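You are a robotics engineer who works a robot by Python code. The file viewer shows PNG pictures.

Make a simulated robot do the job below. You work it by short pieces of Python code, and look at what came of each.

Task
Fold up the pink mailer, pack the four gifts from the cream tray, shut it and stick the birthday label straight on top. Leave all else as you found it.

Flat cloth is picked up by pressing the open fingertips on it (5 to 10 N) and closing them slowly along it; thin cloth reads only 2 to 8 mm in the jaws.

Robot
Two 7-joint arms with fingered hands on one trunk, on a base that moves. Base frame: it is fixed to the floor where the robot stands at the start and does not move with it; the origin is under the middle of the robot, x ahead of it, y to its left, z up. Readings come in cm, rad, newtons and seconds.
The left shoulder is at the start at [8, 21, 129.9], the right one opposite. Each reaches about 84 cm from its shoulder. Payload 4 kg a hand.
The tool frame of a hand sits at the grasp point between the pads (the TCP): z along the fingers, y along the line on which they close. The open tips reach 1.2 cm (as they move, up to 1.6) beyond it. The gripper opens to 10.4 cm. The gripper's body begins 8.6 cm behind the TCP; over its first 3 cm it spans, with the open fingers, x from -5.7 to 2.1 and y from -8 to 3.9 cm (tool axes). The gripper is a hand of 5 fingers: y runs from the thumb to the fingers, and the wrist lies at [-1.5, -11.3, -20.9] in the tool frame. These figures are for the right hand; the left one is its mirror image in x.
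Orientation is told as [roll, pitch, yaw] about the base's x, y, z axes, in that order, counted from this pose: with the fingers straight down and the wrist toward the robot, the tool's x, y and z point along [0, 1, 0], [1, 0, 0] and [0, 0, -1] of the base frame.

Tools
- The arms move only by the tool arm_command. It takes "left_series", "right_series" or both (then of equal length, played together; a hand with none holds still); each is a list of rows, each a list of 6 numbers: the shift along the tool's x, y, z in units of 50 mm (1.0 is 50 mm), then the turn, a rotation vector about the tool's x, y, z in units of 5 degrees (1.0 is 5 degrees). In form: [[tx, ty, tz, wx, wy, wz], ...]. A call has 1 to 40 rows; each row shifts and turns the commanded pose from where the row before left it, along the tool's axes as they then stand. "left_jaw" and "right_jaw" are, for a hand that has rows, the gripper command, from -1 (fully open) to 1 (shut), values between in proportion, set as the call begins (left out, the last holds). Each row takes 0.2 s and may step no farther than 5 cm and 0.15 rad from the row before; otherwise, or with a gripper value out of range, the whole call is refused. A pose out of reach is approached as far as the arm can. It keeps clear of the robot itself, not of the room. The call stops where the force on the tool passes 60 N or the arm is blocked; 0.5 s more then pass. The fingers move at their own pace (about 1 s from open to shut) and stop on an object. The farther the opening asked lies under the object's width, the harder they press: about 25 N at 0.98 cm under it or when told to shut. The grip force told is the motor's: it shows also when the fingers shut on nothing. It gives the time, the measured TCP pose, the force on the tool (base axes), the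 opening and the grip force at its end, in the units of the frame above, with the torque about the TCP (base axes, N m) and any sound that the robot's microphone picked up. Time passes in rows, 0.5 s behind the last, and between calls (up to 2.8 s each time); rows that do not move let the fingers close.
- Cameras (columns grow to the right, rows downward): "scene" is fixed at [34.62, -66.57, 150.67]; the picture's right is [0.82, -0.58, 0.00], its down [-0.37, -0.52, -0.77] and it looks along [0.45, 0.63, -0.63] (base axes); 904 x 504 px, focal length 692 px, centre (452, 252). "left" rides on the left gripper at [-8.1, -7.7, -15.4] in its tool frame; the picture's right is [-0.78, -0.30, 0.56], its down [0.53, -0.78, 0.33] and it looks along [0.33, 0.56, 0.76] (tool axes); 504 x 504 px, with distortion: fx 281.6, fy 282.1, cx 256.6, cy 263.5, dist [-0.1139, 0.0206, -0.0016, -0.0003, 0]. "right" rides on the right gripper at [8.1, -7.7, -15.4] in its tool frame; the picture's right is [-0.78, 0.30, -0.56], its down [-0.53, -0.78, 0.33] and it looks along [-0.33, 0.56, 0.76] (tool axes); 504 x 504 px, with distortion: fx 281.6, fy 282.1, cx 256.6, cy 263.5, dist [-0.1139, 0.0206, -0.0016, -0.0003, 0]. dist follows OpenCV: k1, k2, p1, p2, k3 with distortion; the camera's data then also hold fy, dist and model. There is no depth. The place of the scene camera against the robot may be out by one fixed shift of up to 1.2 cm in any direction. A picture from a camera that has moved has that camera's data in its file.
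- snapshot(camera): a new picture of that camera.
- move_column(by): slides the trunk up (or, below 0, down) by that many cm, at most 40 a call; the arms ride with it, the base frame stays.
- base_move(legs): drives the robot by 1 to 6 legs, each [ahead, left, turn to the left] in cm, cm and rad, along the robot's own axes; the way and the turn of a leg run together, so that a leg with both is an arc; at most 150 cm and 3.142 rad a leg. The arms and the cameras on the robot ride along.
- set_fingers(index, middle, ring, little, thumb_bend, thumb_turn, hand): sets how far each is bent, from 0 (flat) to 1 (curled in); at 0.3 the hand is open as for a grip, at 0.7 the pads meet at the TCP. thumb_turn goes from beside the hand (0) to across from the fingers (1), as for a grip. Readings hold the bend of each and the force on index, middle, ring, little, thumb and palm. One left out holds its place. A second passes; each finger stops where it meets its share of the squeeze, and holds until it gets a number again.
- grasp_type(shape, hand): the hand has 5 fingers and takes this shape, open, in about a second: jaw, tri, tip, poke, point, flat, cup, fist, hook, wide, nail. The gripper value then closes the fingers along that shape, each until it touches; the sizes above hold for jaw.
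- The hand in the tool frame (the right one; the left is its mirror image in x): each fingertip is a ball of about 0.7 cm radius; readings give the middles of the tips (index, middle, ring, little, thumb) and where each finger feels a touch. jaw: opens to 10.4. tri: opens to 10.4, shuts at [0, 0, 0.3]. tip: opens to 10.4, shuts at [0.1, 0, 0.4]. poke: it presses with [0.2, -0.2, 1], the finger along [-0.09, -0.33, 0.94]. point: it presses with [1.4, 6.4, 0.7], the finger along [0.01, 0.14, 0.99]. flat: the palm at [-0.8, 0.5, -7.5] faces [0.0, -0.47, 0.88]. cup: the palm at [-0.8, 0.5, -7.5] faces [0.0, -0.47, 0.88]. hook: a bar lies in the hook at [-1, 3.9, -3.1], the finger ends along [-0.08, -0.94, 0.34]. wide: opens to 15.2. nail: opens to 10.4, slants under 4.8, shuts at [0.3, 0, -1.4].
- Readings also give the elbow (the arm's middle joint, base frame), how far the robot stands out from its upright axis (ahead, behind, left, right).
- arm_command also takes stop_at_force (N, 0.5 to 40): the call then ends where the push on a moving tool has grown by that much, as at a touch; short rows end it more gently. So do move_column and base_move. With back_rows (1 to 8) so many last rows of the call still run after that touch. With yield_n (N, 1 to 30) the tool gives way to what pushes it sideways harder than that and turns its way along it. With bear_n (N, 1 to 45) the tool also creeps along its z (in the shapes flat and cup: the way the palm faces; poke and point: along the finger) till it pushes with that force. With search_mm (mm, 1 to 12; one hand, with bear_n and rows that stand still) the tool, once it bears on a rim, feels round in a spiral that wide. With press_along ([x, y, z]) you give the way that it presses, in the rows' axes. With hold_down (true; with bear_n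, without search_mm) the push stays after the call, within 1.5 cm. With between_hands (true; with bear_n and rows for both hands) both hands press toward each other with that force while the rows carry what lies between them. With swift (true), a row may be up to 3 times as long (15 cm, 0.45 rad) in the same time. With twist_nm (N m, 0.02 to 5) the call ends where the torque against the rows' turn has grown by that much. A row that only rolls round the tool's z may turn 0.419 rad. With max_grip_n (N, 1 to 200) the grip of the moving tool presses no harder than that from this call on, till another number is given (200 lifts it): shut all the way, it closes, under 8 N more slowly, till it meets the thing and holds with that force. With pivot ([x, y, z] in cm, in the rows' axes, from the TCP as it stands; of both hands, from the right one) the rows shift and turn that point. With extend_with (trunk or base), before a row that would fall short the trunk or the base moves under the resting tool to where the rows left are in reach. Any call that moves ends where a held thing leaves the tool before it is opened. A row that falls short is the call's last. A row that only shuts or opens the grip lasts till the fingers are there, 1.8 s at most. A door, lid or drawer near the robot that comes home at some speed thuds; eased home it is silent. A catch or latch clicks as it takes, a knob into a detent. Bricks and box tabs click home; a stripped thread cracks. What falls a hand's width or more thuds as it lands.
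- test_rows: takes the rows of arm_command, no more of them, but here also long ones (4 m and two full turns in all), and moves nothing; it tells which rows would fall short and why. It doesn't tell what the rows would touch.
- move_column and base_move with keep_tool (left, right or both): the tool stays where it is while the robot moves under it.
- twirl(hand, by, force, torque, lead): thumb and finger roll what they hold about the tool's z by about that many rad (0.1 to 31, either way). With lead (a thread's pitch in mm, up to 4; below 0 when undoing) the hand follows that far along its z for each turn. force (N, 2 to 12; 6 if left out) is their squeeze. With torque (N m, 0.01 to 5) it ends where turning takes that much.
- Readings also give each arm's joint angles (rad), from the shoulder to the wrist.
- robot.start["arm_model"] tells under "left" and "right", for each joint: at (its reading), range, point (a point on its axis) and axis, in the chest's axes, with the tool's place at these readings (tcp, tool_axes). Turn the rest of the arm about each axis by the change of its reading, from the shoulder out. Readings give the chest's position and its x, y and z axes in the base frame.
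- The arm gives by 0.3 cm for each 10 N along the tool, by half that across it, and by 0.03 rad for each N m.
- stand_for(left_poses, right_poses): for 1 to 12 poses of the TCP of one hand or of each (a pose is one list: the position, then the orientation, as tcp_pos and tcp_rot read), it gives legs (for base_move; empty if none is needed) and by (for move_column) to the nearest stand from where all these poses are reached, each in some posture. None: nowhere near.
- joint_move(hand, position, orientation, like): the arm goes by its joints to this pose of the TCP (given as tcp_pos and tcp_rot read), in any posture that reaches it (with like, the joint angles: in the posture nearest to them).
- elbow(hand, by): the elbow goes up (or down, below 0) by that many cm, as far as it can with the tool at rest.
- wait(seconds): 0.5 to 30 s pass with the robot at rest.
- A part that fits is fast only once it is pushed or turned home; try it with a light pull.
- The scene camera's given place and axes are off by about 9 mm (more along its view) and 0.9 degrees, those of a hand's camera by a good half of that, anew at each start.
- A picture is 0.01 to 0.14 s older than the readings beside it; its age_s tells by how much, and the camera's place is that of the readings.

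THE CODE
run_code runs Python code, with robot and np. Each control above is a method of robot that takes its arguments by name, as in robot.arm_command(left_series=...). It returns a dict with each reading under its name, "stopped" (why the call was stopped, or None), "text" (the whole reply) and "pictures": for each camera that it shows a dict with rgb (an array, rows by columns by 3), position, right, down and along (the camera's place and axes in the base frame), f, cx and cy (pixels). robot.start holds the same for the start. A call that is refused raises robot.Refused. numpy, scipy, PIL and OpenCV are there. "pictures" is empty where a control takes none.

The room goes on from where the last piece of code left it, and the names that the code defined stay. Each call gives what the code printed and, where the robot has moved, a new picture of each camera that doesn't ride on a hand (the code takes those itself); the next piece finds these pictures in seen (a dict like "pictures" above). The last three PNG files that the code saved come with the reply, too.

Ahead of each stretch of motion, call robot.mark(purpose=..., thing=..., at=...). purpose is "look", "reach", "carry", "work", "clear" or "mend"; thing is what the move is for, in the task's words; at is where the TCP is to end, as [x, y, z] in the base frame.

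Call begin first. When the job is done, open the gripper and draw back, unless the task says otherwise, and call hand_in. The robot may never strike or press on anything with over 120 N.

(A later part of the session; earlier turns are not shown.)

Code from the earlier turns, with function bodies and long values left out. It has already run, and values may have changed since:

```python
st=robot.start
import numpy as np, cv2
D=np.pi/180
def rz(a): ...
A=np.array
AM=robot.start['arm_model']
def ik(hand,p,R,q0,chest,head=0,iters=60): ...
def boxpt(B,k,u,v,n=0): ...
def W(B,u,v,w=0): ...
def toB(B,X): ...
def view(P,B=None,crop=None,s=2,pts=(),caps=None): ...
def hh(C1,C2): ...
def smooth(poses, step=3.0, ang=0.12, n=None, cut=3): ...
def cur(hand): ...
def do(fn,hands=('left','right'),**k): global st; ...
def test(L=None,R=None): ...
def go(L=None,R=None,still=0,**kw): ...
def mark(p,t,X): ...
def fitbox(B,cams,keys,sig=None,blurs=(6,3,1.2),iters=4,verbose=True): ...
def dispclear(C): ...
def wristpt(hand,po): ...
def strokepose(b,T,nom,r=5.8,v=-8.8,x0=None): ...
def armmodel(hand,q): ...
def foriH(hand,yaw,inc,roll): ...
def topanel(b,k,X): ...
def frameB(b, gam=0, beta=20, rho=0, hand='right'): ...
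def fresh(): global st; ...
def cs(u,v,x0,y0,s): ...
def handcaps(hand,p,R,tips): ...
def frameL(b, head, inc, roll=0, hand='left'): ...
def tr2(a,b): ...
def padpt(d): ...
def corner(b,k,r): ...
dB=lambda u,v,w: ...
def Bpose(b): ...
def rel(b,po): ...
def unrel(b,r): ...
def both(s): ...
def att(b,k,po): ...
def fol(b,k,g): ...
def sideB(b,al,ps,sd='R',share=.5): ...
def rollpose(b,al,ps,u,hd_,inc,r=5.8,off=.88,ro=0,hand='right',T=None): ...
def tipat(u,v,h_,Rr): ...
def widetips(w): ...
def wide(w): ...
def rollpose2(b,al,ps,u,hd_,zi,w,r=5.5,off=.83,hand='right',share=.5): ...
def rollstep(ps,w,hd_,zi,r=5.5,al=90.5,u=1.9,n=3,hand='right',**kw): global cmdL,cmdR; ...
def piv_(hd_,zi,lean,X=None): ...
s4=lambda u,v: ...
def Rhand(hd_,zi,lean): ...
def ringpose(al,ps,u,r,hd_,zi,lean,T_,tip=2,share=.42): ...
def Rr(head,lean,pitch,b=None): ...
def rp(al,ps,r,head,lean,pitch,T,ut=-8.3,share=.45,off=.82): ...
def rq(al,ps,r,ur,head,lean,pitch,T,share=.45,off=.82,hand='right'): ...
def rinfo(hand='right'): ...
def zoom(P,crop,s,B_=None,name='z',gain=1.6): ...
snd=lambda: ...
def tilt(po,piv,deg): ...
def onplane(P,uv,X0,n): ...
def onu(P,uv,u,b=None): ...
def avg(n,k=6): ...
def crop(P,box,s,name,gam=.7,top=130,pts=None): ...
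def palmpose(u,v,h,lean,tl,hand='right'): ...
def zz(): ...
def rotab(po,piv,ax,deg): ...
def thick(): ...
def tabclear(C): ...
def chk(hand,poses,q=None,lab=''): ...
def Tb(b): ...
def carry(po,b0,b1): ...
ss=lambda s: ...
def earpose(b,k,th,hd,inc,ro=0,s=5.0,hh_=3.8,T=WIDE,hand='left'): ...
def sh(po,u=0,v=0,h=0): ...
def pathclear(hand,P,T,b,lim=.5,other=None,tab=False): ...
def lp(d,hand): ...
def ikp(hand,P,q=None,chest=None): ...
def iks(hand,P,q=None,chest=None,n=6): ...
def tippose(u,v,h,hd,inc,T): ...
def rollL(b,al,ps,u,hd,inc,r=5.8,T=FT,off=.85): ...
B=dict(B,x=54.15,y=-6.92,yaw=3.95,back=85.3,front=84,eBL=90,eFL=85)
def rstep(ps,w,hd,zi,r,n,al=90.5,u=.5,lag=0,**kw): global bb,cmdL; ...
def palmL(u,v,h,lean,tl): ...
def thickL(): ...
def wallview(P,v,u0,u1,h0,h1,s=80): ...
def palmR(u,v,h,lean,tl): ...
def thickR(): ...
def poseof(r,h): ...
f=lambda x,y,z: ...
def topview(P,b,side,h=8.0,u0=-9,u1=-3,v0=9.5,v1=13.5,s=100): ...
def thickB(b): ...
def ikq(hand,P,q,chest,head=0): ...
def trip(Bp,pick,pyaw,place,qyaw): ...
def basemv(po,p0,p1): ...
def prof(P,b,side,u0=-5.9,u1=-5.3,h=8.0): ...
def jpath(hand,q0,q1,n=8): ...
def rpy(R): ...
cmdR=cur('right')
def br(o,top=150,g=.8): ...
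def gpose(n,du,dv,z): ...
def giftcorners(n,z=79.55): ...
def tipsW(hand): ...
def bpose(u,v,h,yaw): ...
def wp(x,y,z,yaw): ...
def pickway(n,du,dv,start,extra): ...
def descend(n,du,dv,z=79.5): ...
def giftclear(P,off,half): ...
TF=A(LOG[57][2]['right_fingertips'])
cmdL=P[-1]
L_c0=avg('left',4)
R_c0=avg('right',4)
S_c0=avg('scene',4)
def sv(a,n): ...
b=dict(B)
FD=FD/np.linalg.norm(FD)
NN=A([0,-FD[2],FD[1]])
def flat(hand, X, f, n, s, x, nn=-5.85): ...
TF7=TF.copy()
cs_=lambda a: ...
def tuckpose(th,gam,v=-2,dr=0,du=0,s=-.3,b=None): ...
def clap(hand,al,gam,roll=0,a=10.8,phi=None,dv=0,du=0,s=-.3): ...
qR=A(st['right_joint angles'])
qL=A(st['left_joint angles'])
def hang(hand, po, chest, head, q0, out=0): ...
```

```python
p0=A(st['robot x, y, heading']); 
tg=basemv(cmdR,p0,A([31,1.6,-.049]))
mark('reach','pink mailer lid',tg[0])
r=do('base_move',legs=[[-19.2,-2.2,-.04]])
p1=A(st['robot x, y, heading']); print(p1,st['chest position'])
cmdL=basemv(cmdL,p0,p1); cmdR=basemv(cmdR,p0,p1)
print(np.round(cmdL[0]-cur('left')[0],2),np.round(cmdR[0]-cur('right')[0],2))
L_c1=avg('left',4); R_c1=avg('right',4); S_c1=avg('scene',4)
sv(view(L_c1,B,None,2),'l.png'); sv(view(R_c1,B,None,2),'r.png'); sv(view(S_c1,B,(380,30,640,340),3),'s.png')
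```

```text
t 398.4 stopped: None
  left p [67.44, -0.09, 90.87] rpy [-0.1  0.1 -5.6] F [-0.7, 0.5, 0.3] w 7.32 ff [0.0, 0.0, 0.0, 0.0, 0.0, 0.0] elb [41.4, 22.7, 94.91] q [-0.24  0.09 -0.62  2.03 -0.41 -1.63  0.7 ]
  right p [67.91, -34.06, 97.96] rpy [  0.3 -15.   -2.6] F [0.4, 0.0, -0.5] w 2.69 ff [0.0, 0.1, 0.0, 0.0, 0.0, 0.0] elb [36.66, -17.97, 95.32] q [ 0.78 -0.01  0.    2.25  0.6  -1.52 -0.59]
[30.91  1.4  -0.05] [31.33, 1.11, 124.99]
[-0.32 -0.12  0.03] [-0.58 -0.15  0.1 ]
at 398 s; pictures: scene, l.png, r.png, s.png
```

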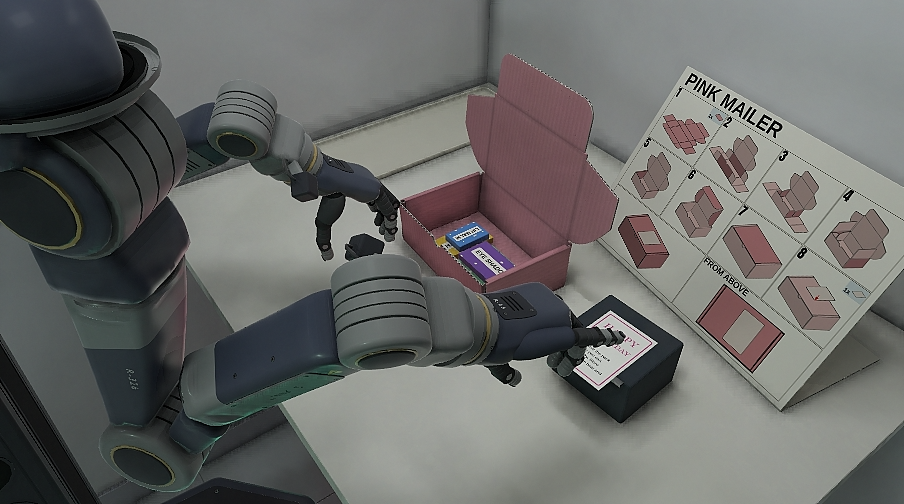

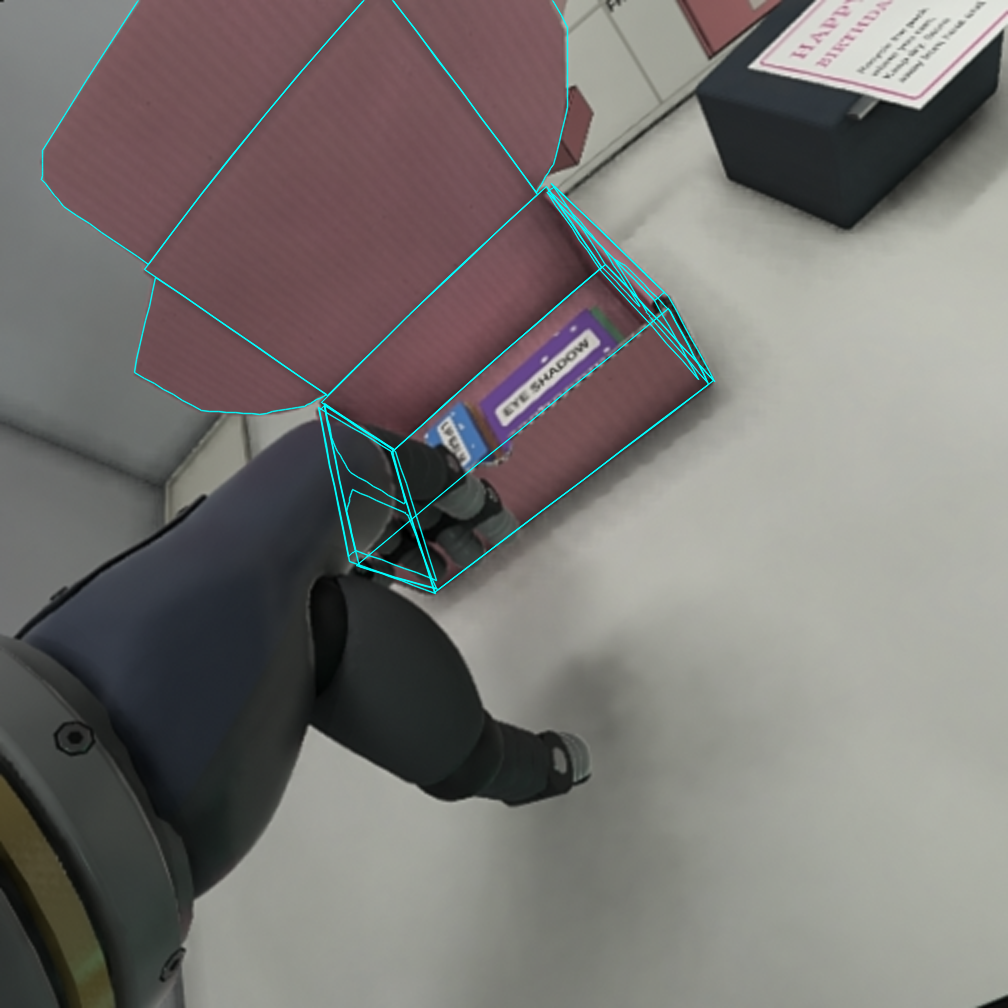

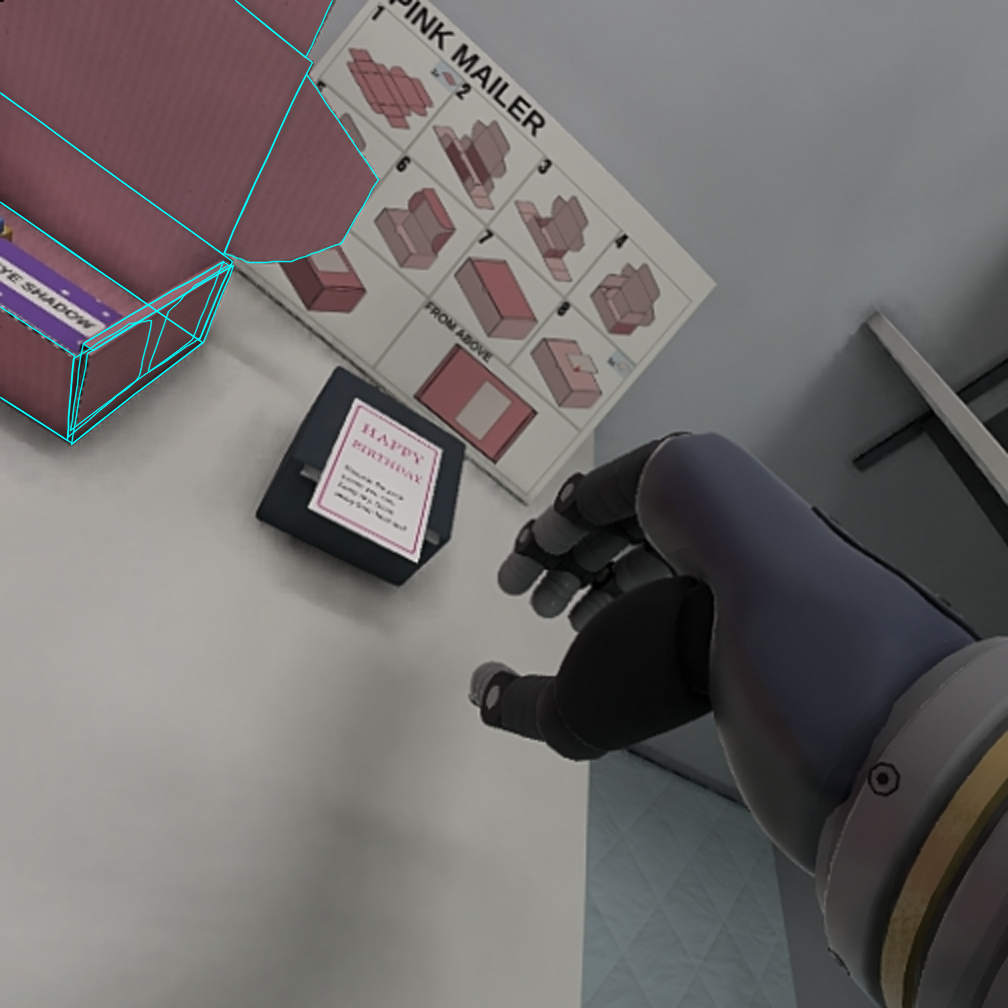

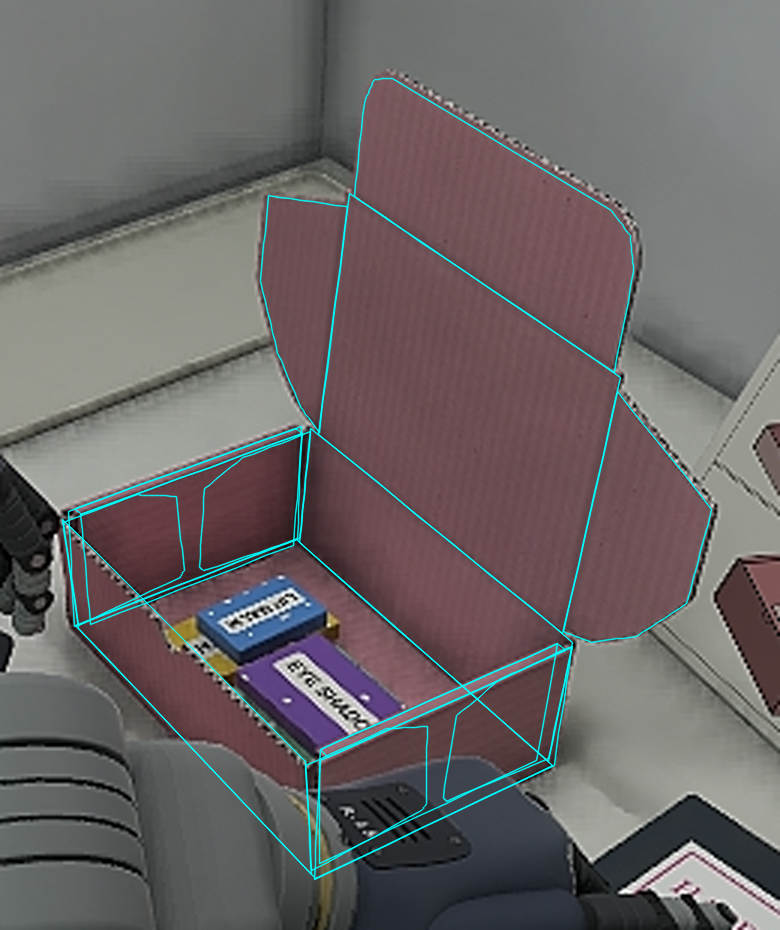

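```python
mark('reach','pink mailer tuck flap',tuckpose(2,12)[0])
r=do('set_fingers',hands=('right',),hand='right',index=0,middle=0,ring=0,little=0,thumb_bend=.7,thumb_turn=1)
r=do('set_fingers',hands=('left',),hand='left',index=0,middle=0,ring=0,little=0,thumb_bend=.7,thumb_turn=1)
for h_ in ('left','right'):
    print(st[h_+'_bend'],st[h_+'_fingertips'])
    print([np.round([t@FD,t@NN],2).tolist() for t in A(st[h_+'_fingertips'])])
print(st['robot x, y, heading'],st['chest position'])
print(np.round(cmdL[0]-cur('left')[0],2),np.round(cmdR[0]-cur('right')[0],2))
L_c1=avg('left',4); R_c1=avg('right',4)
sv(view(L_c1,B,None,2),'l.png'); sv(view(R_c1,B,None,2),'r.png')
```

```text
t 399.6 stopped: None
  right p [67.91, -34.04, 97.97] rpy [  0.3 -15.   -2.5] F [0.2, -0.1, 0.5] w 4.46 ff [0.0, 0.0, 0.0, 0.1, 0.0, 0.0] elb [36.66, -17.97, 95.32] q [ 0.78 -0.01  0.    2.25  0.6  -1.52 -0.59]
  > left_mean force: [-0.07, -0.09, 0.03]
  > right_mean force: [0.12, 0.06, -0.08]
t 400.9 stopped: None
  left p [67.44, -0.07, 90.88] rpy [-0.1  0.1 -5.4] F [0.0, 0.9, -0.3] w 6.01 ff [0.0, 0.1, 0.0, 0.0, 0.1, 0.1] elb [41.85, 22.72, 94.62] q [-0.24  0.09 -0.62  2.03 -0.41 -1.63  0.7 ]
  > left_mean force: [-0.03, 0.06, -0.46]
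  > right_mean force: [0.01, -0.07, 0.02]
[0.28, 0.27, 0.27, 0.42, 0.67, 1.0] [[-0.91, 6.38, -0.1], [1.04, 6.49, 0.15], [3.04, 6.34, -0.4], [4.44, 4.44, -1.26], [0.02, -1.04, 0.18]]
[[5.53, -3.18], [5.75, -3.02], [5.35, -3.42], [3.27, -3.25], [-0.82, 0.66]]
[0.13, 0.11, 0.07, 0.06, 0.8, 1.0] [[0.92, 8.23, -0.97], [-1.01, 9.16, -0.86], [-3.13, 9.01, -1.76], [-5.17, 7.22, -3.18], [0.06, -0.75, 0.34]]
[[6.73, -4.84], [7.59, -5.19], [7.03, -5.91], [4.77, -6.28], [-0.49, 0.66]]
[30.92, 1.4, -0.054] [31.36, 1.12, 124.99]
[-0.32 -0.14  0.02] [-0.58 -0.17  0.09]
at 401 s; pictures: scene, l.png, r.png
```

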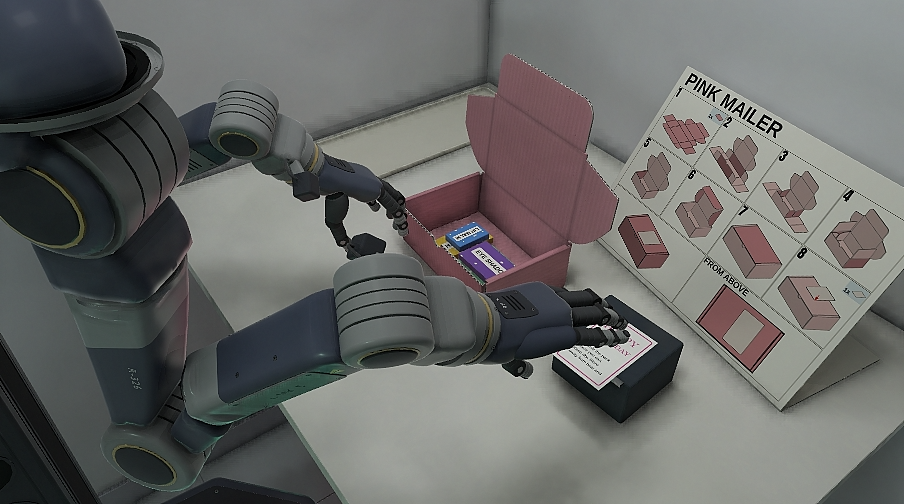

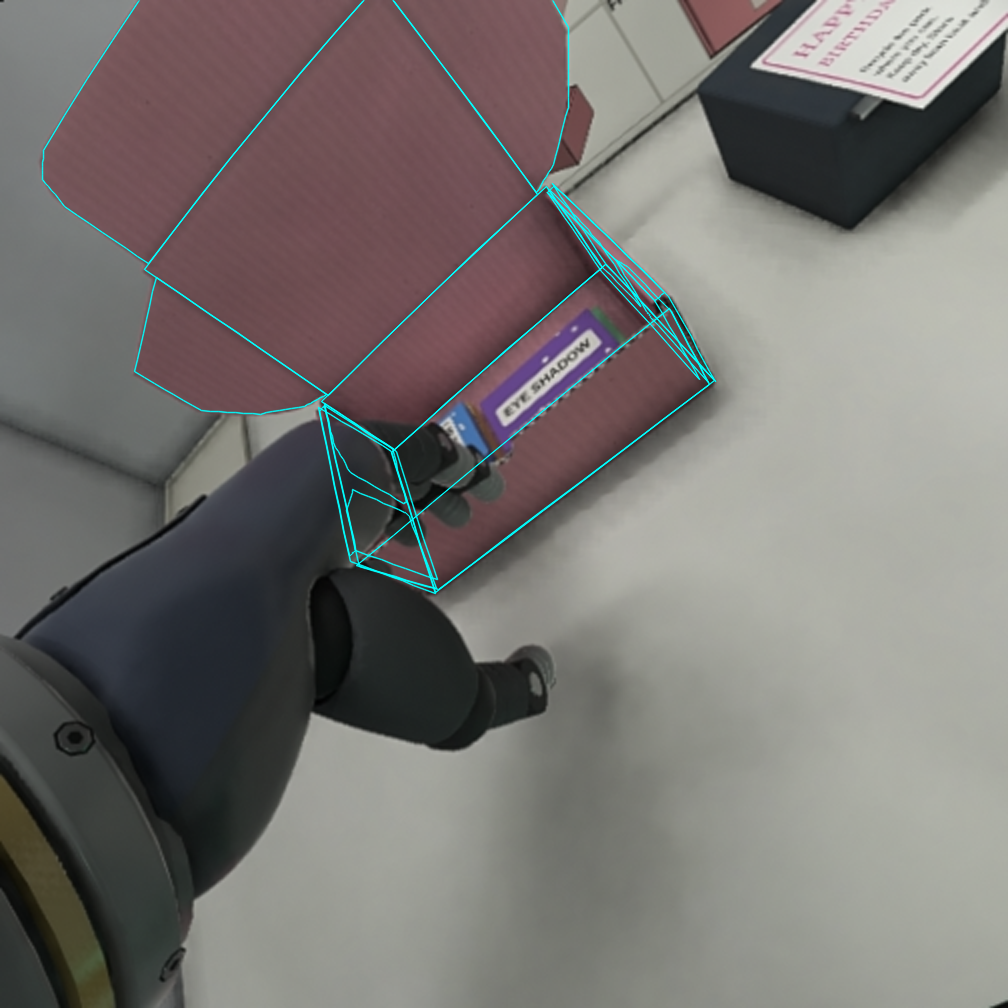

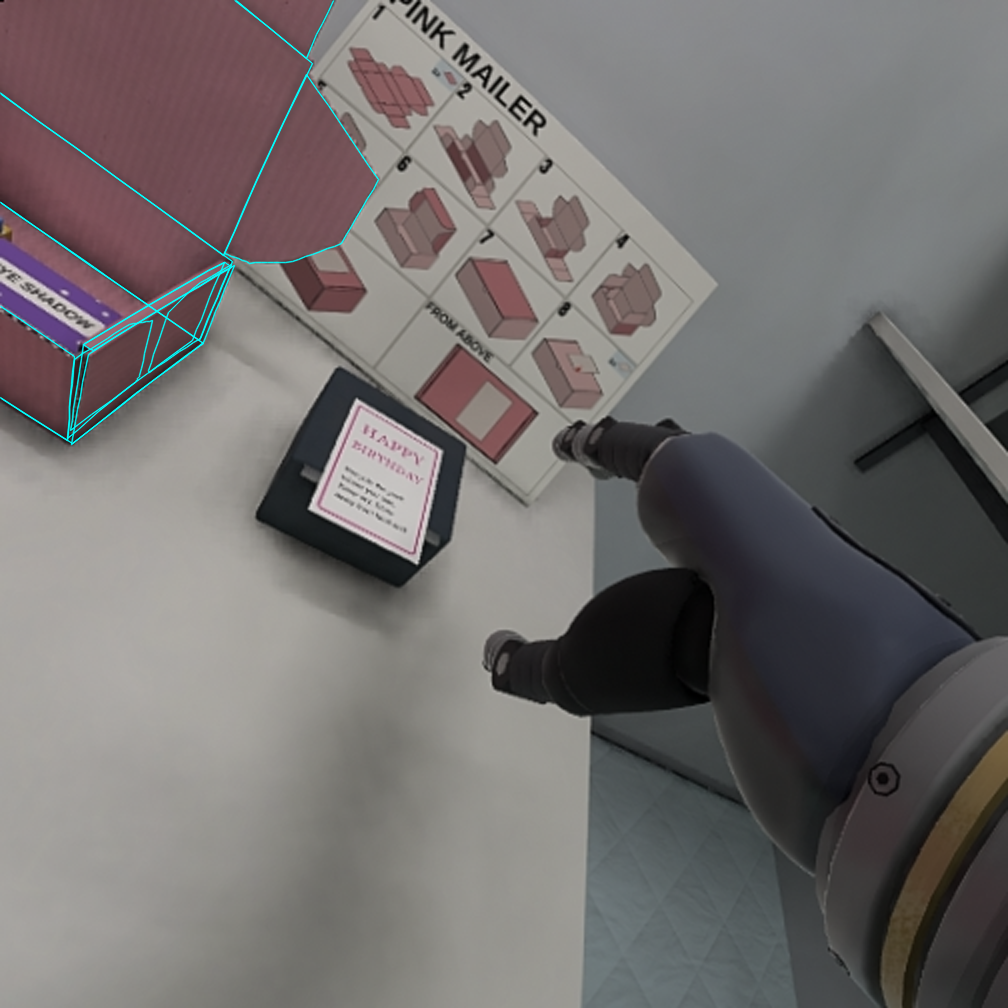

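```python
cmdL=cur('left'); cmdR=cur('right')
def clap(hand,al,gam,io=0,a=10.0,phi=None,dv=0,du=0,dh=0,s=-.3,x=-1.05,b=None):
    b=b or B
    sg=-1 if hand=='right' else 1
    phi=-((90-b['back'])-b['lid']) if phi is None else phi
    c,s_=cs_(phi); E=A([7.87-a*s_,sg*10.4,7.74+a*c])
    ca,sa=cs_(al); X=E+A([-6.85*sa+du,sg*(6.85*ca+.15*sa+dv),dh])
    cg,sg_=cs_(gam); ci,si=cs_(io)
    f=A([cg*ci,-sg*sg_*ci,-si]); n=A([-sg_,-sg*cg,0])
    return flat(hand,X,f,n,s,x)
PR=smooth([cmdR,tuckpose(2,8,v=-12,dr=1.0,du=-17),tuckpose(2,4,v=-3,dr=3.8,du=-8.5),tuckpose(2,9,dr=2.6,du=-1.8),tuckpose(2,12,dr=1.0,du=-.2)],3.2,.12)
PL=smooth([cmdL,clap('left',0,0,8,dv=-3,du=-19,dh=2),clap('left',0,8,8,dv=3,du=-8,dh=.5),clap('left',0,10,8,dv=2.2,du=-1.2)],3.2,.12)
n=max(len(PR),len(PL)); print(len(PR),len(PL))
PR=smooth([cmdR,tuckpose(2,8,v=-12,dr=1.0,du=-17),tuckpose(2,4,v=-3,dr=3.8,du=-8.5),tuckpose(2,9,dr=2.6,du=-1.8),tuckpose(2,12,dr=1.0,du=-.2)],3.2,.12,n=n-1)
PL=smooth([cmdL,clap('left',0,0,8,dv=-3,du=-19,dh=2),clap('left',0,8,8,dv=3,du=-8,dh=.5),clap('left',0,10,8,dv=2.2,du=-1.2)],3.2,.12,n=n-1)
print(len(PR),len(PL))
print(pathclear('right',PR,TF7,B,1.2)); print(pathclear('left',PL,TF7,B,1.2))
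print([np.round(hh(handcaps('left',*a,TF7),handcaps('right',*b_,TF7))[0] if isinstance(hh(handcaps('left',*a,TF7),handcaps('right',*b_,TF7)),tuple) else hh(handcaps('left',*a,TF7),handcaps('right',*b_,TF7)),1) for a,b_ in zip(PL,PR)])
print([dispclear(handcaps('right',*po,TF7)) for po in PR[:6]])
print(test(L=PL,R=PR))
print(iks('left',PL)); print(iks('right',PR))
```

```text
18 22
22 22
{'tuck': (0.56, 'thumb3', 21)}
{}
[np.float64(14.1), np.float64(13.9), np.float64(13.7), np.float64(13.6), np.float64(13.6), np.float64(13.5), np.float64(13.5), np.float64(13.5), np.float64(13.4), np.float64(13.3), np.float64(13.2), np.float64(13.1), np.float64(13.2), np.float64(13.6), np.float64(14.1), np.float64(14.0), np.float64(14.1), np.float64(14.5), np.float64(15.0), np.float64(14.5), np.float64(13.8), np.float64(13.5)]
[(16.1, 'thumb3'), (15.8, 'thumb3'), (15.3, 'thumb3'), (14.9, 'thumb3'), (14.6, 'thumb3'), (14.5, 'thumb3')]
TEST: every row is in reach
left fingertips at the last pose, as now bent (base frame): [[101.9, 13.9, 97.1], [101.8, 13.7, 95.2], [101.3, 14.3, 93.3], [99.0, 14.7, 92.2], [94.7, 11.5, 97.1]]
right fingertips at the last pose, as now bent (base frame): [[104.2, -2.0, 105.9], [105.0, -4.1, 106.0], [104.5, -6.2, 106.9], [102.3, -8.1, 107.6], [96.0, -2.6, 102.1]]
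None
  0 e 0.0 q [-0.26  0.13 -0.64  1.99 -0.37 -1.62  0.7 ] elb [42. 23. 95.] wr [ 56.   3. 112.]
  3 e 0.0 q [-0.11 -0.01 -0.54  2.1  -0.23 -1.39  0.7 ] elb [37. 23. 95.] wr [ 57.   8. 112.]
  6 e 0.0 q [ 0.03 -0.15 -0.39  2.13  0.05 -1.11  0.66] elb [33. 23. 96.] wr [ 58.  14. 110.]
  9 e 0.0 q [ 0.12 -0.23 -0.26  2.09  0.42 -0.88  0.59] elb [30. 22. 96.] wr [ 58.  18. 107.]
  12 e 0.0 q [ 0.17 -0.27 -0.18  1.99  0.81 -0.68  0.5 ] elb [29. 21. 97.] wr [ 59.  21. 103.]
  15 e 0.0 q [ 0.19 -0.16 -0.12  1.8   1.22 -0.61  0.37] elb [32. 21. 96.] wr [ 62.  23. 100.]
  18 e 0.0 q [ 0.24  0.19 -0.04  1.43  1.36 -0.82  0.25] elb [43. 23. 95.] wr [72. 29. 99.]
  21 e 0.03 q [ 0.2   0.42 -0.05  1.13  1.43 -0.81  0.15] elb [49. 24. 97.] wr [79. 29. 98.]
  max err 0.03 elb y 21.0 24.0 elb z 95.0 q6 -1.62 q4 1.13 2.13 q5 -0.37 1.43 q7 0.15 0.71
[ 0.2   0.42 -0.05  1.13  1.43 -0.81  0.15]
  0 e 0.0 q [ 0.83 -0.03  0.05  2.26  0.63 -1.54 -0.62] elb [ 37. -18.  95.] wr [ 51. -35. 115.]
  3 e 0.0 q [ 0.7  -0.07 -0.1   2.33  0.44 -1.43 -0.42] elb [ 36. -17.  95.] wr [ 54. -30. 116.]
  6 e 0.0 q [ 0.52 -0.04 -0.31  2.34  0.13 -1.35 -0.13] elb [ 36. -19.  95.] wr [ 57. -23. 117.]
  9 e 0.0 q [ 0.34  0.09 -0.49  2.27 -0.14 -1.37  0.17] elb [ 40. -21.  95.] wr [ 59. -17. 117.]
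  12 e 0.0 q [ 0.18  0.29 -0.59  2.12 -0.28 -1.43  0.42] elb [ 46. -22.  96.] wr [ 63. -11. 118.]
  15 e 0.0 q [ 0.05  0.5  -0.61  1.9  -0.31 -1.43  0.58] elb [ 52. -22.  98.] wr [ 67.  -7. 119.]
  18 e 0.0 q [-0.03  0.7  -0.58  1.62 -0.24 -1.38  0.65] elb [ 57. -20. 101.] wr [ 74.  -4. 120.]
  21 e 0.02 q [-0.06  0.82 -0.54  1.37 -0.14 -1.31  0.64] elb [ 60. -20. 103.] wr [ 79.  -3. 119.]
  max err 0.02 elb y -22.0 -17.0 elb z 95.0 q6 -1.54 q4 1.37 2.35 q5 -0.31 0.63 q7 -0.62 0.65
[-0.06  0.82 -0.54  1.37 -0.14 -1.31  0.64]
at 401 s; pictures: scene
```

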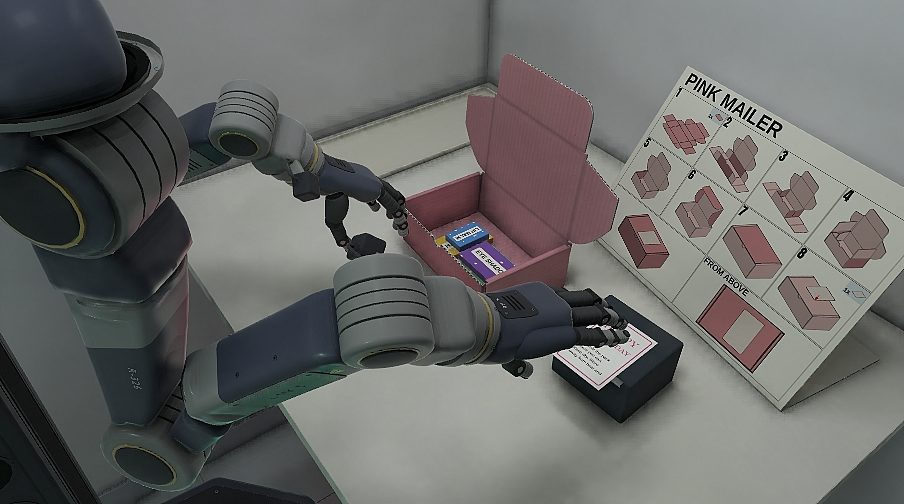

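```python
mark('reach','pink mailer tuck flap',PR[-1][0])
r=go(L=PL,R=PR); cmdL=PL[-1]; cmdR=PR[-1]
for h_ in ('left','right'):
    print(st[h_+'_bend'],st[h_+'_fingertips'])
    print([np.round([t@FD,t@NN],2).tolist() for t in A(st[h_+'_fingertips'])])
print(st['robot x, y, heading'],st['chest position'])
L_c2=avg('left',4); R_c2=avg('right',4); S_c2=avg('scene',4)
sv(view(L_c2,B,None,2),'l.png'); sv(view(R_c2,B,None,2),'r.png'); sv(view(S_c2,B,(380,0,640,310),3),'s.png')
```

```text
t 406.3 stopped: None
  left p [95.65, 11.95, 97.07] rpy [-86.1   6.9  16.3] F [0.1, 0.8, 0.3] w 11.16 ff [0.0, 0.1, 0.0, 0.1, 0.1, 0.0] elb [49.07, 23.15, 96.22] q [ 0.2   0.37  0.04  1.21  1.38 -0.84  0.18]
  right p [96.53, -2.65, 102.5] rpy [ -0.2 -17.1  -2.9] F [0.1, 0.5, -0.5] w 10.64 ff [0.0, 0.0, 0.1, 0.1, 0.0, 0.0] elb [59.14, -19.39, 103.64] q [-0.13  0.83 -0.51  1.33 -0.15 -1.29  0.63]
  > left joints allow a turn about the tool's z of: [1.222, -2.094]
  > right joints allow a turn about the tool's z of: [1.571, -2.094]
  err left [-0.05 -0.12  0.22] 0.1
  err right [ 0.03 -0.05 -0.04] 0.2
[0.0, 0.02, 0.06, 0.24, 0.33, 1.0] [[-1.17, 9.58, -2.34], [1.0, 10.34, -1.71], [3.17, 9.1, -1.96], [4.81, 6.1, -2.1], [0.28, -2.65, 0.76]]
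[[7.24, -6.69], [8.21, -6.51], [7.01, -6.13], [4.32, -4.79], [-1.95, 1.95]]
[0.0, 0.0, 0.0, 0.04, 0.32, 1.0] [[1.19, 9.62, -2.35], [-1.11, 10.54, -1.88], [-3.23, 9.85, -2.46], [-5.22, 7.29, -3.22], [-0.24, -2.13, 0.62]]
[[7.27, -6.72], [8.31, -6.75], [7.42, -6.93], [4.82, -6.35], [-1.56, 1.57]]
[30.92, 1.4, -0.054] [31.55, 1.32, 124.95]
at 406 s; pictures: scene, l.png, r.png, s.png
```

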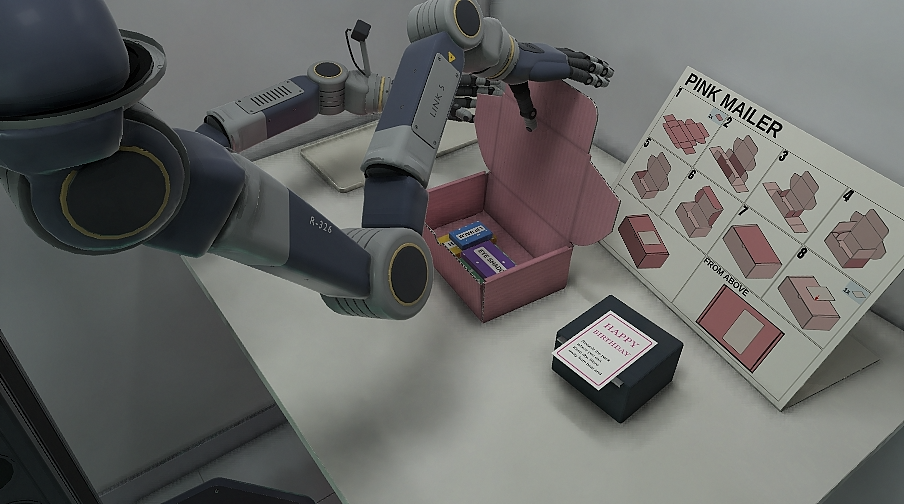

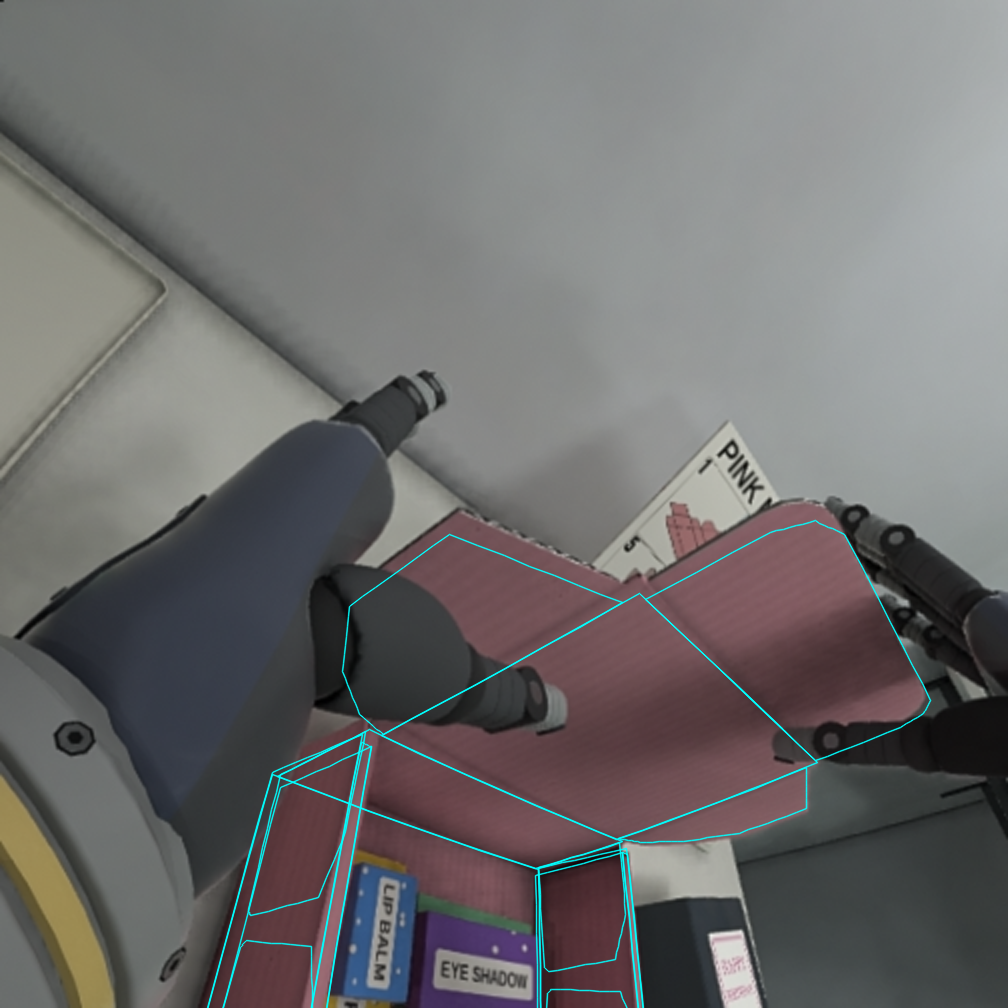

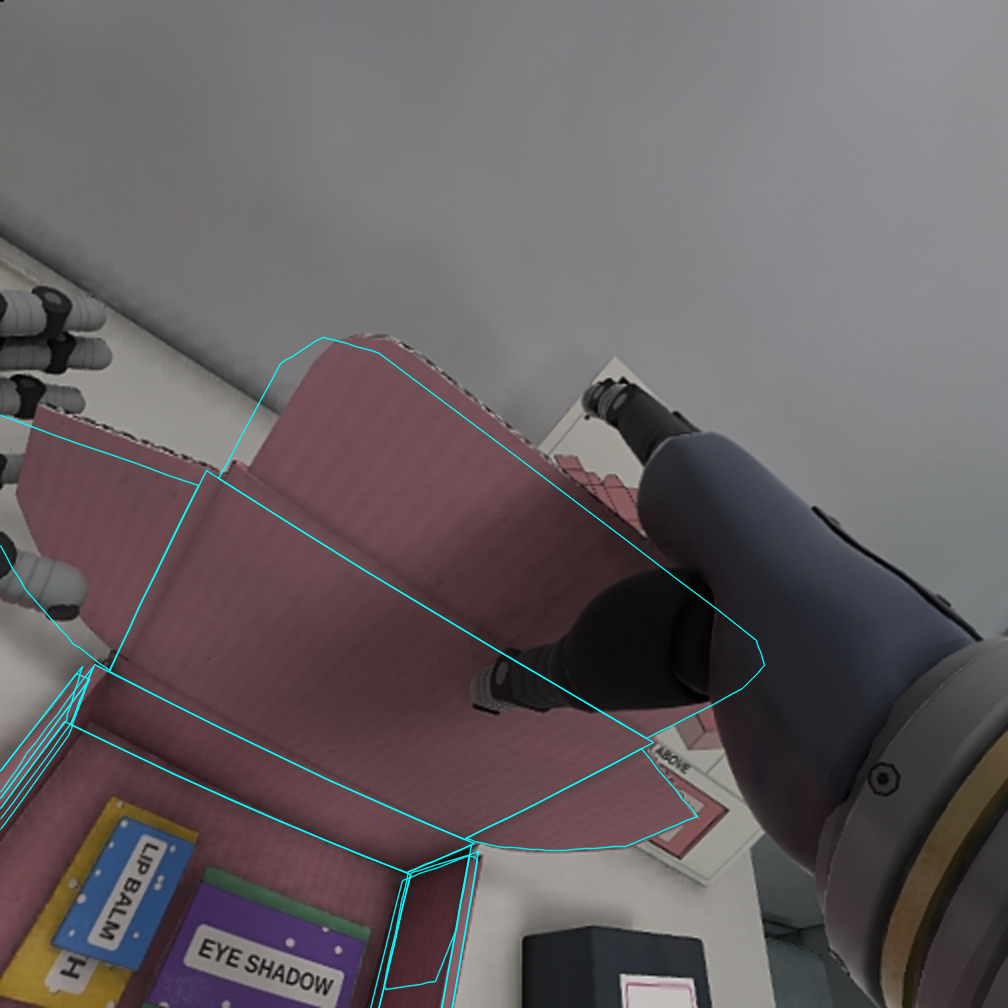

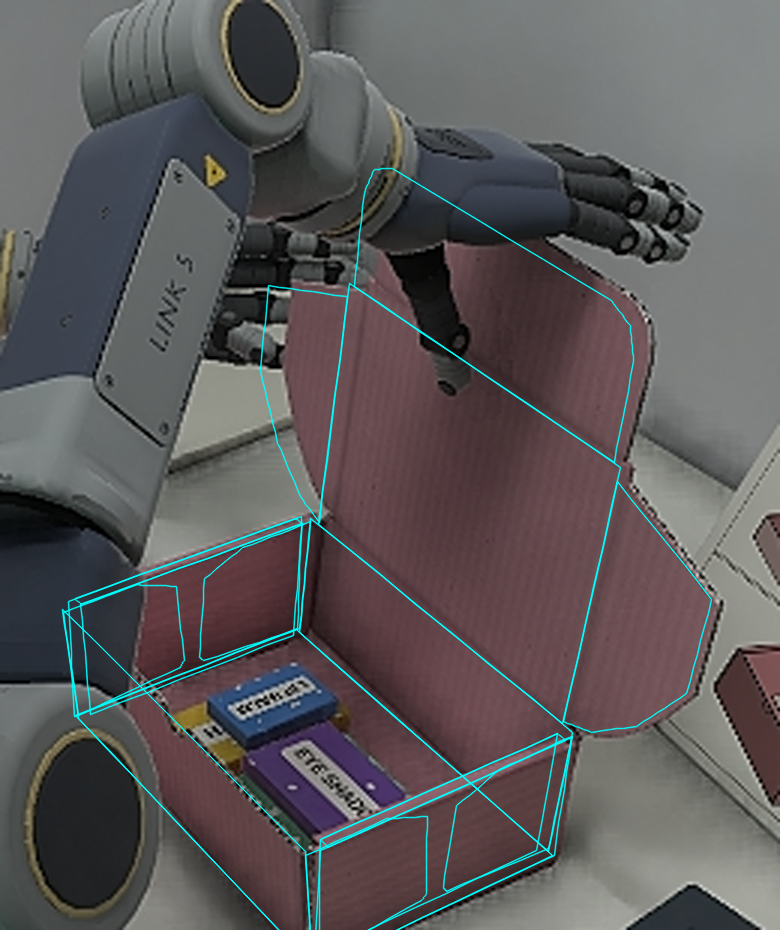

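```python
r=do('wait',hands=(),seconds=1.5)
for h_ in ('left','right'):
    print(st[h_+'_bend'],st[h_+'_fingertips'])
    print([np.round([t@FD,t@NN],2).tolist() for t in A(st[h_+'_fingertips'])], st[h_+'_finger forces'], st.get(h_+'_touch'))
L_c2=avg('left',4); R_c2=avg('right',4); S_c2=avg('scene',4)
b=dict(B); b.update(x=88.6,y=-1.4,yaw=-5.2)
for cams in ([L_c2,R_c2,S_c2],[L_c2,R_c2],[S_c2]):
    b2=fitbox(dict(b),cams,['x','y','yaw','lid','tuck'],blurs=(5,3,1.2),verbose=False)
    print({k:round(float(b2[k]),2) for k in ['x','y','yaw','lid','tuck','dL','dR']})
    if len(cams)==3: b3=b2
sv(view(L_c2,b3,None,2),'l.png'); sv(view(R_c2,b3,None,2),'r.png'); sv(view(S_c2,b3,(380,0,640,330),3),'s.png')
```

```text
t 407.8 stopped: None
  > left_mean force: [-0.2, 0.05, 0.08]
  > right_mean force: [0.01, -0.09, -0.17]
[0.0, 0.02, 0.06, 0.16, 0.32, 1.0] [[-1.17, 9.58, -2.34], [1.0, 10.34, -1.71], [3.17, 9.1, -1.96], [5.11, 6.66, -2.6], [0.28, -2.65, 0.76]]
[[7.24, -6.69], [8.21, -6.51], [7.01, -6.13], [4.56, -5.5], [-1.95, 1.95]] [0.0, 0.0, 0.0, 0.1, 0.0, 0.1] None
[0.0, 0.0, 0.0, 0.05, 0.32, 1.0] [[1.19, 9.62, -2.35], [-1.11, 10.54, -1.88], [-3.23, 9.85, -2.46], [-5.22, 7.29, -3.22], [-0.24, -2.13, 0.62]]
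[[7.27, -6.72], [8.31, -6.75], [7.42, -6.93], [4.82, -6.35], [-1.56, 1.57]] [0.1, 0.1, 0.0, 0.0, 0.0, 0.1] None
{'x': 88.51, 'y': -1.17, 'yaw': -5.49, 'lid': -2.07, 'tuck': 0.0, 'dL': 0.0, 'dR': 0.0}
{'x': 88.62, 'y': -1.23, 'yaw': -5.02, 'lid': -1.94, 'tuck': 0.4, 'dL': 0.0, 'dR': 0.0}
{'x': 88.48, 'y': -1.13, 'yaw': -5.72, 'lid': -2.49, 'tuck': 0.97, 'dL': 0.0, 'dR': 0.0}
at 408 s; pictures: scene, l.png, r.png, s.png
```

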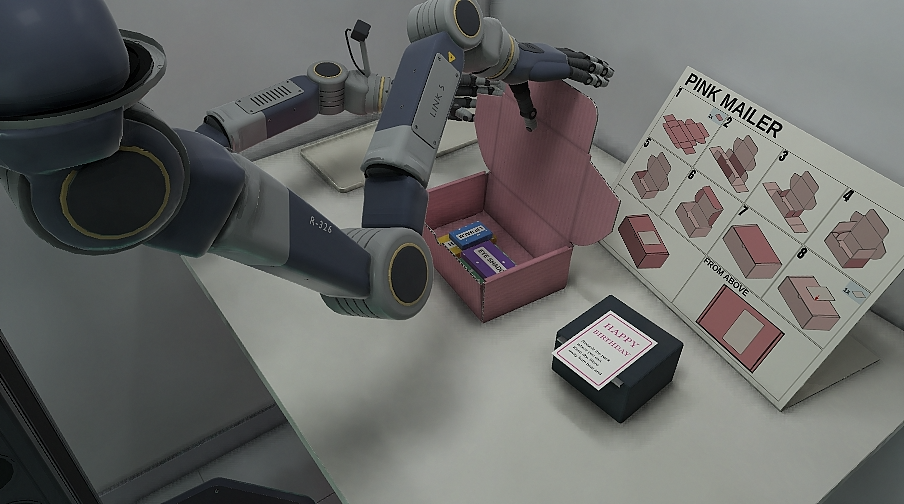

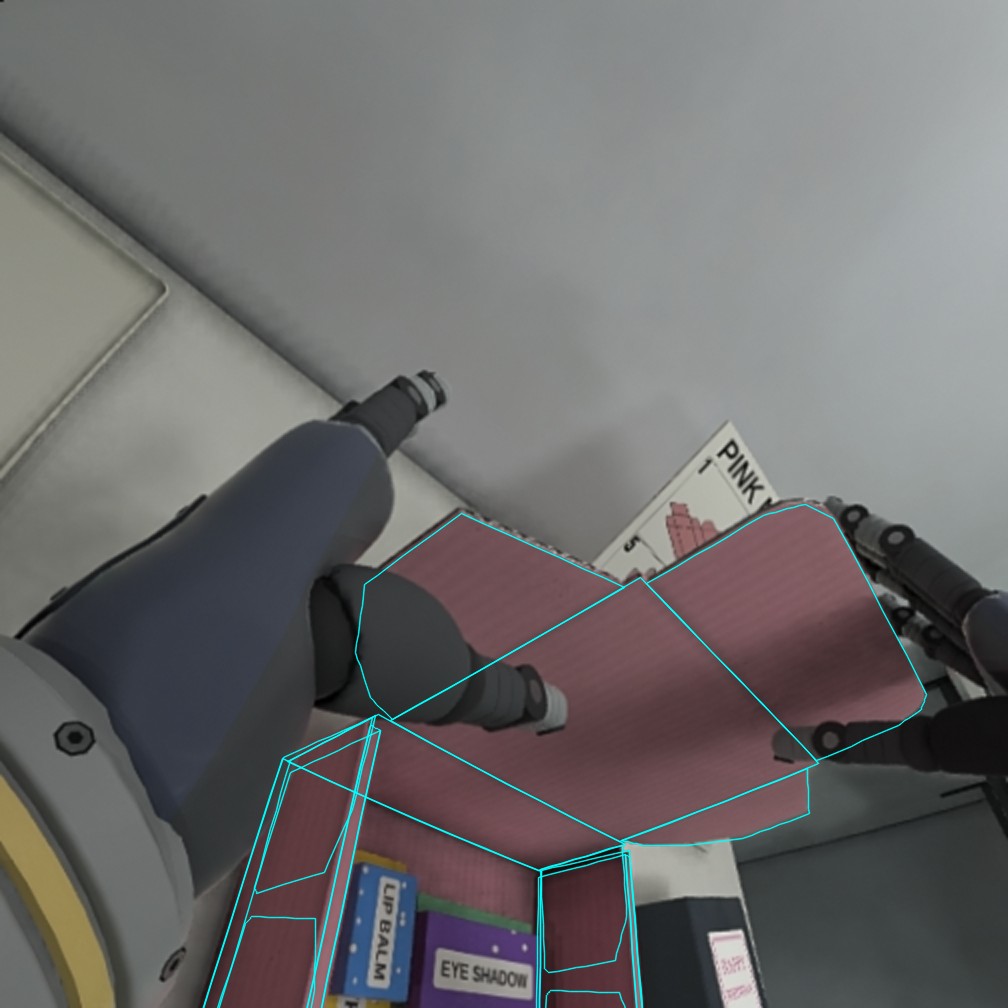

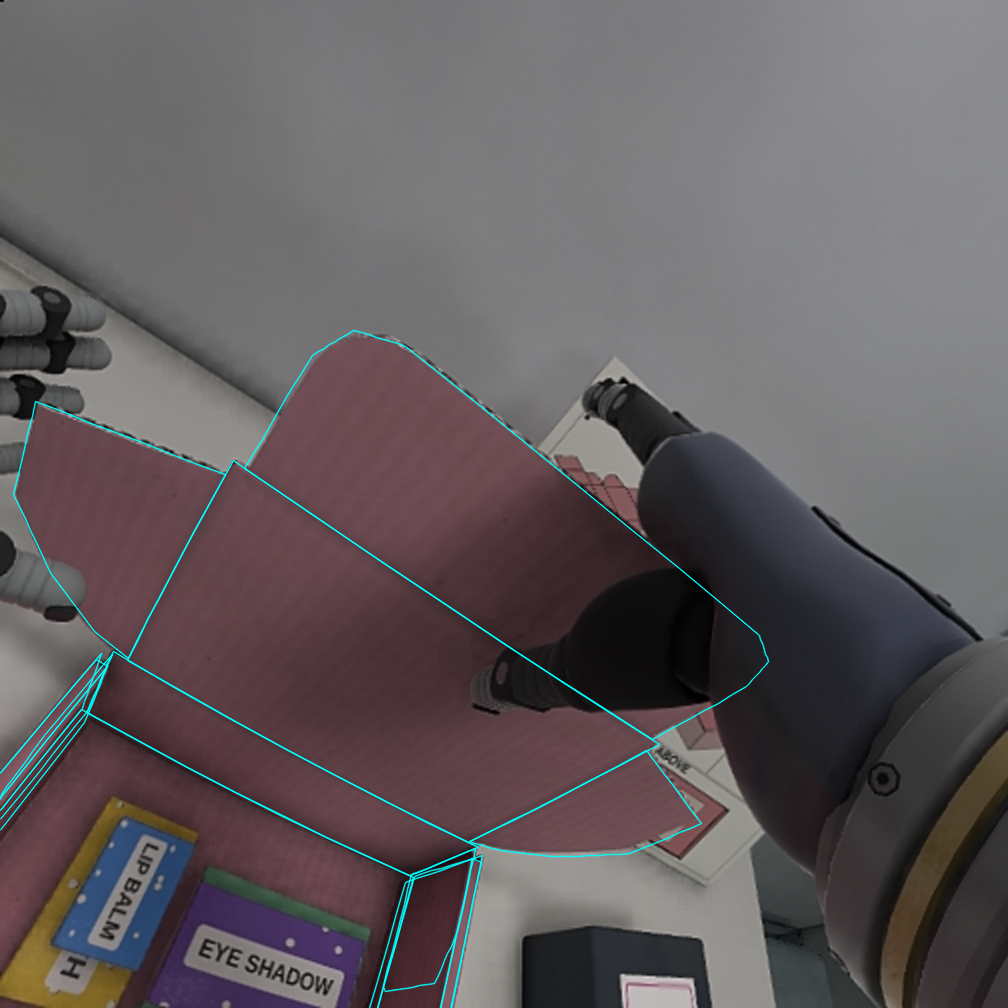

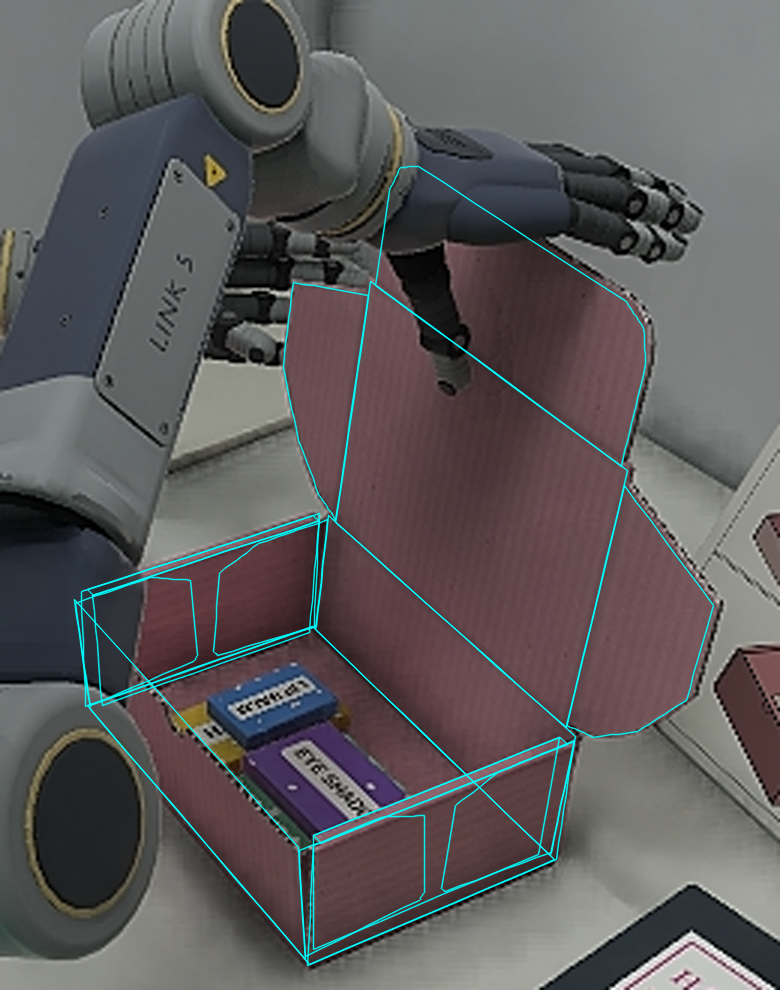

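```python
B.update(x=88.52,y=-1.18,yaw=-5.4,lid=-2.0,tuck=0.3)
r=do('set_fingers',hands=('right',),hand='right',thumb_bend=.7,thumb_turn=1)
def fst():
    for h_ in ('left','right'):
        print(h_,st[h_+'_bend'],[np.round([t[0],t@FD,t@NN],2).tolist() for t in A(st[h_+'_fingertips'])], st[h_+'_finger forces'])
        tc=st.get(h_+'_touch')
        if tc: print('   touch',[np.round([t[0],A(t)@FD,A(t)@NN],2).tolist() if (t is not None and not isinstance(t,str)) else None for t in tc])
fst()
```

```text
t 409.1 stopped: None
  right p [96.53, -2.64, 102.5] rpy [ -0.2 -17.1  -2.9] F [-0.1, 0.1, -0.2] w 10.7 ff [0.1, 0.1, 0.0, 0.1, 0.0, 0.0] elb [59.14, -19.39, 103.64] q [-0.13  0.83 -0.51  1.33 -0.15 -1.29  0.63]
  > left_mean force: [-0.14, -0.07, 0.12]
  > right_mean force: [0.06, 0.13, -0.12]
left [0.0, 0.02, 0.06, 0.03, 0.32, 1.0] [[-1.17, 7.24, -6.69], [1.0, 8.21, -6.51], [3.17, 7.01, -6.13], [5.28, 4.84, -6.57], [0.25, -1.79, 1.76]] [0.0, 0.0, 0.0, 0.0, 0.0, 0.1]
right [0.0, 0.0, 0.0, 0.04, 0.32, 1.0] [[1.19, 7.27, -6.72], [-1.11, 8.31, -6.75], [-3.23, 7.42, -6.93], [-5.22, 4.82, -6.35], [-0.31, -1.59, 1.52]] [0.1, 0.1, 0.0, 0.1, 0.0, 0.0]
at 409 s; pictures: scene
```

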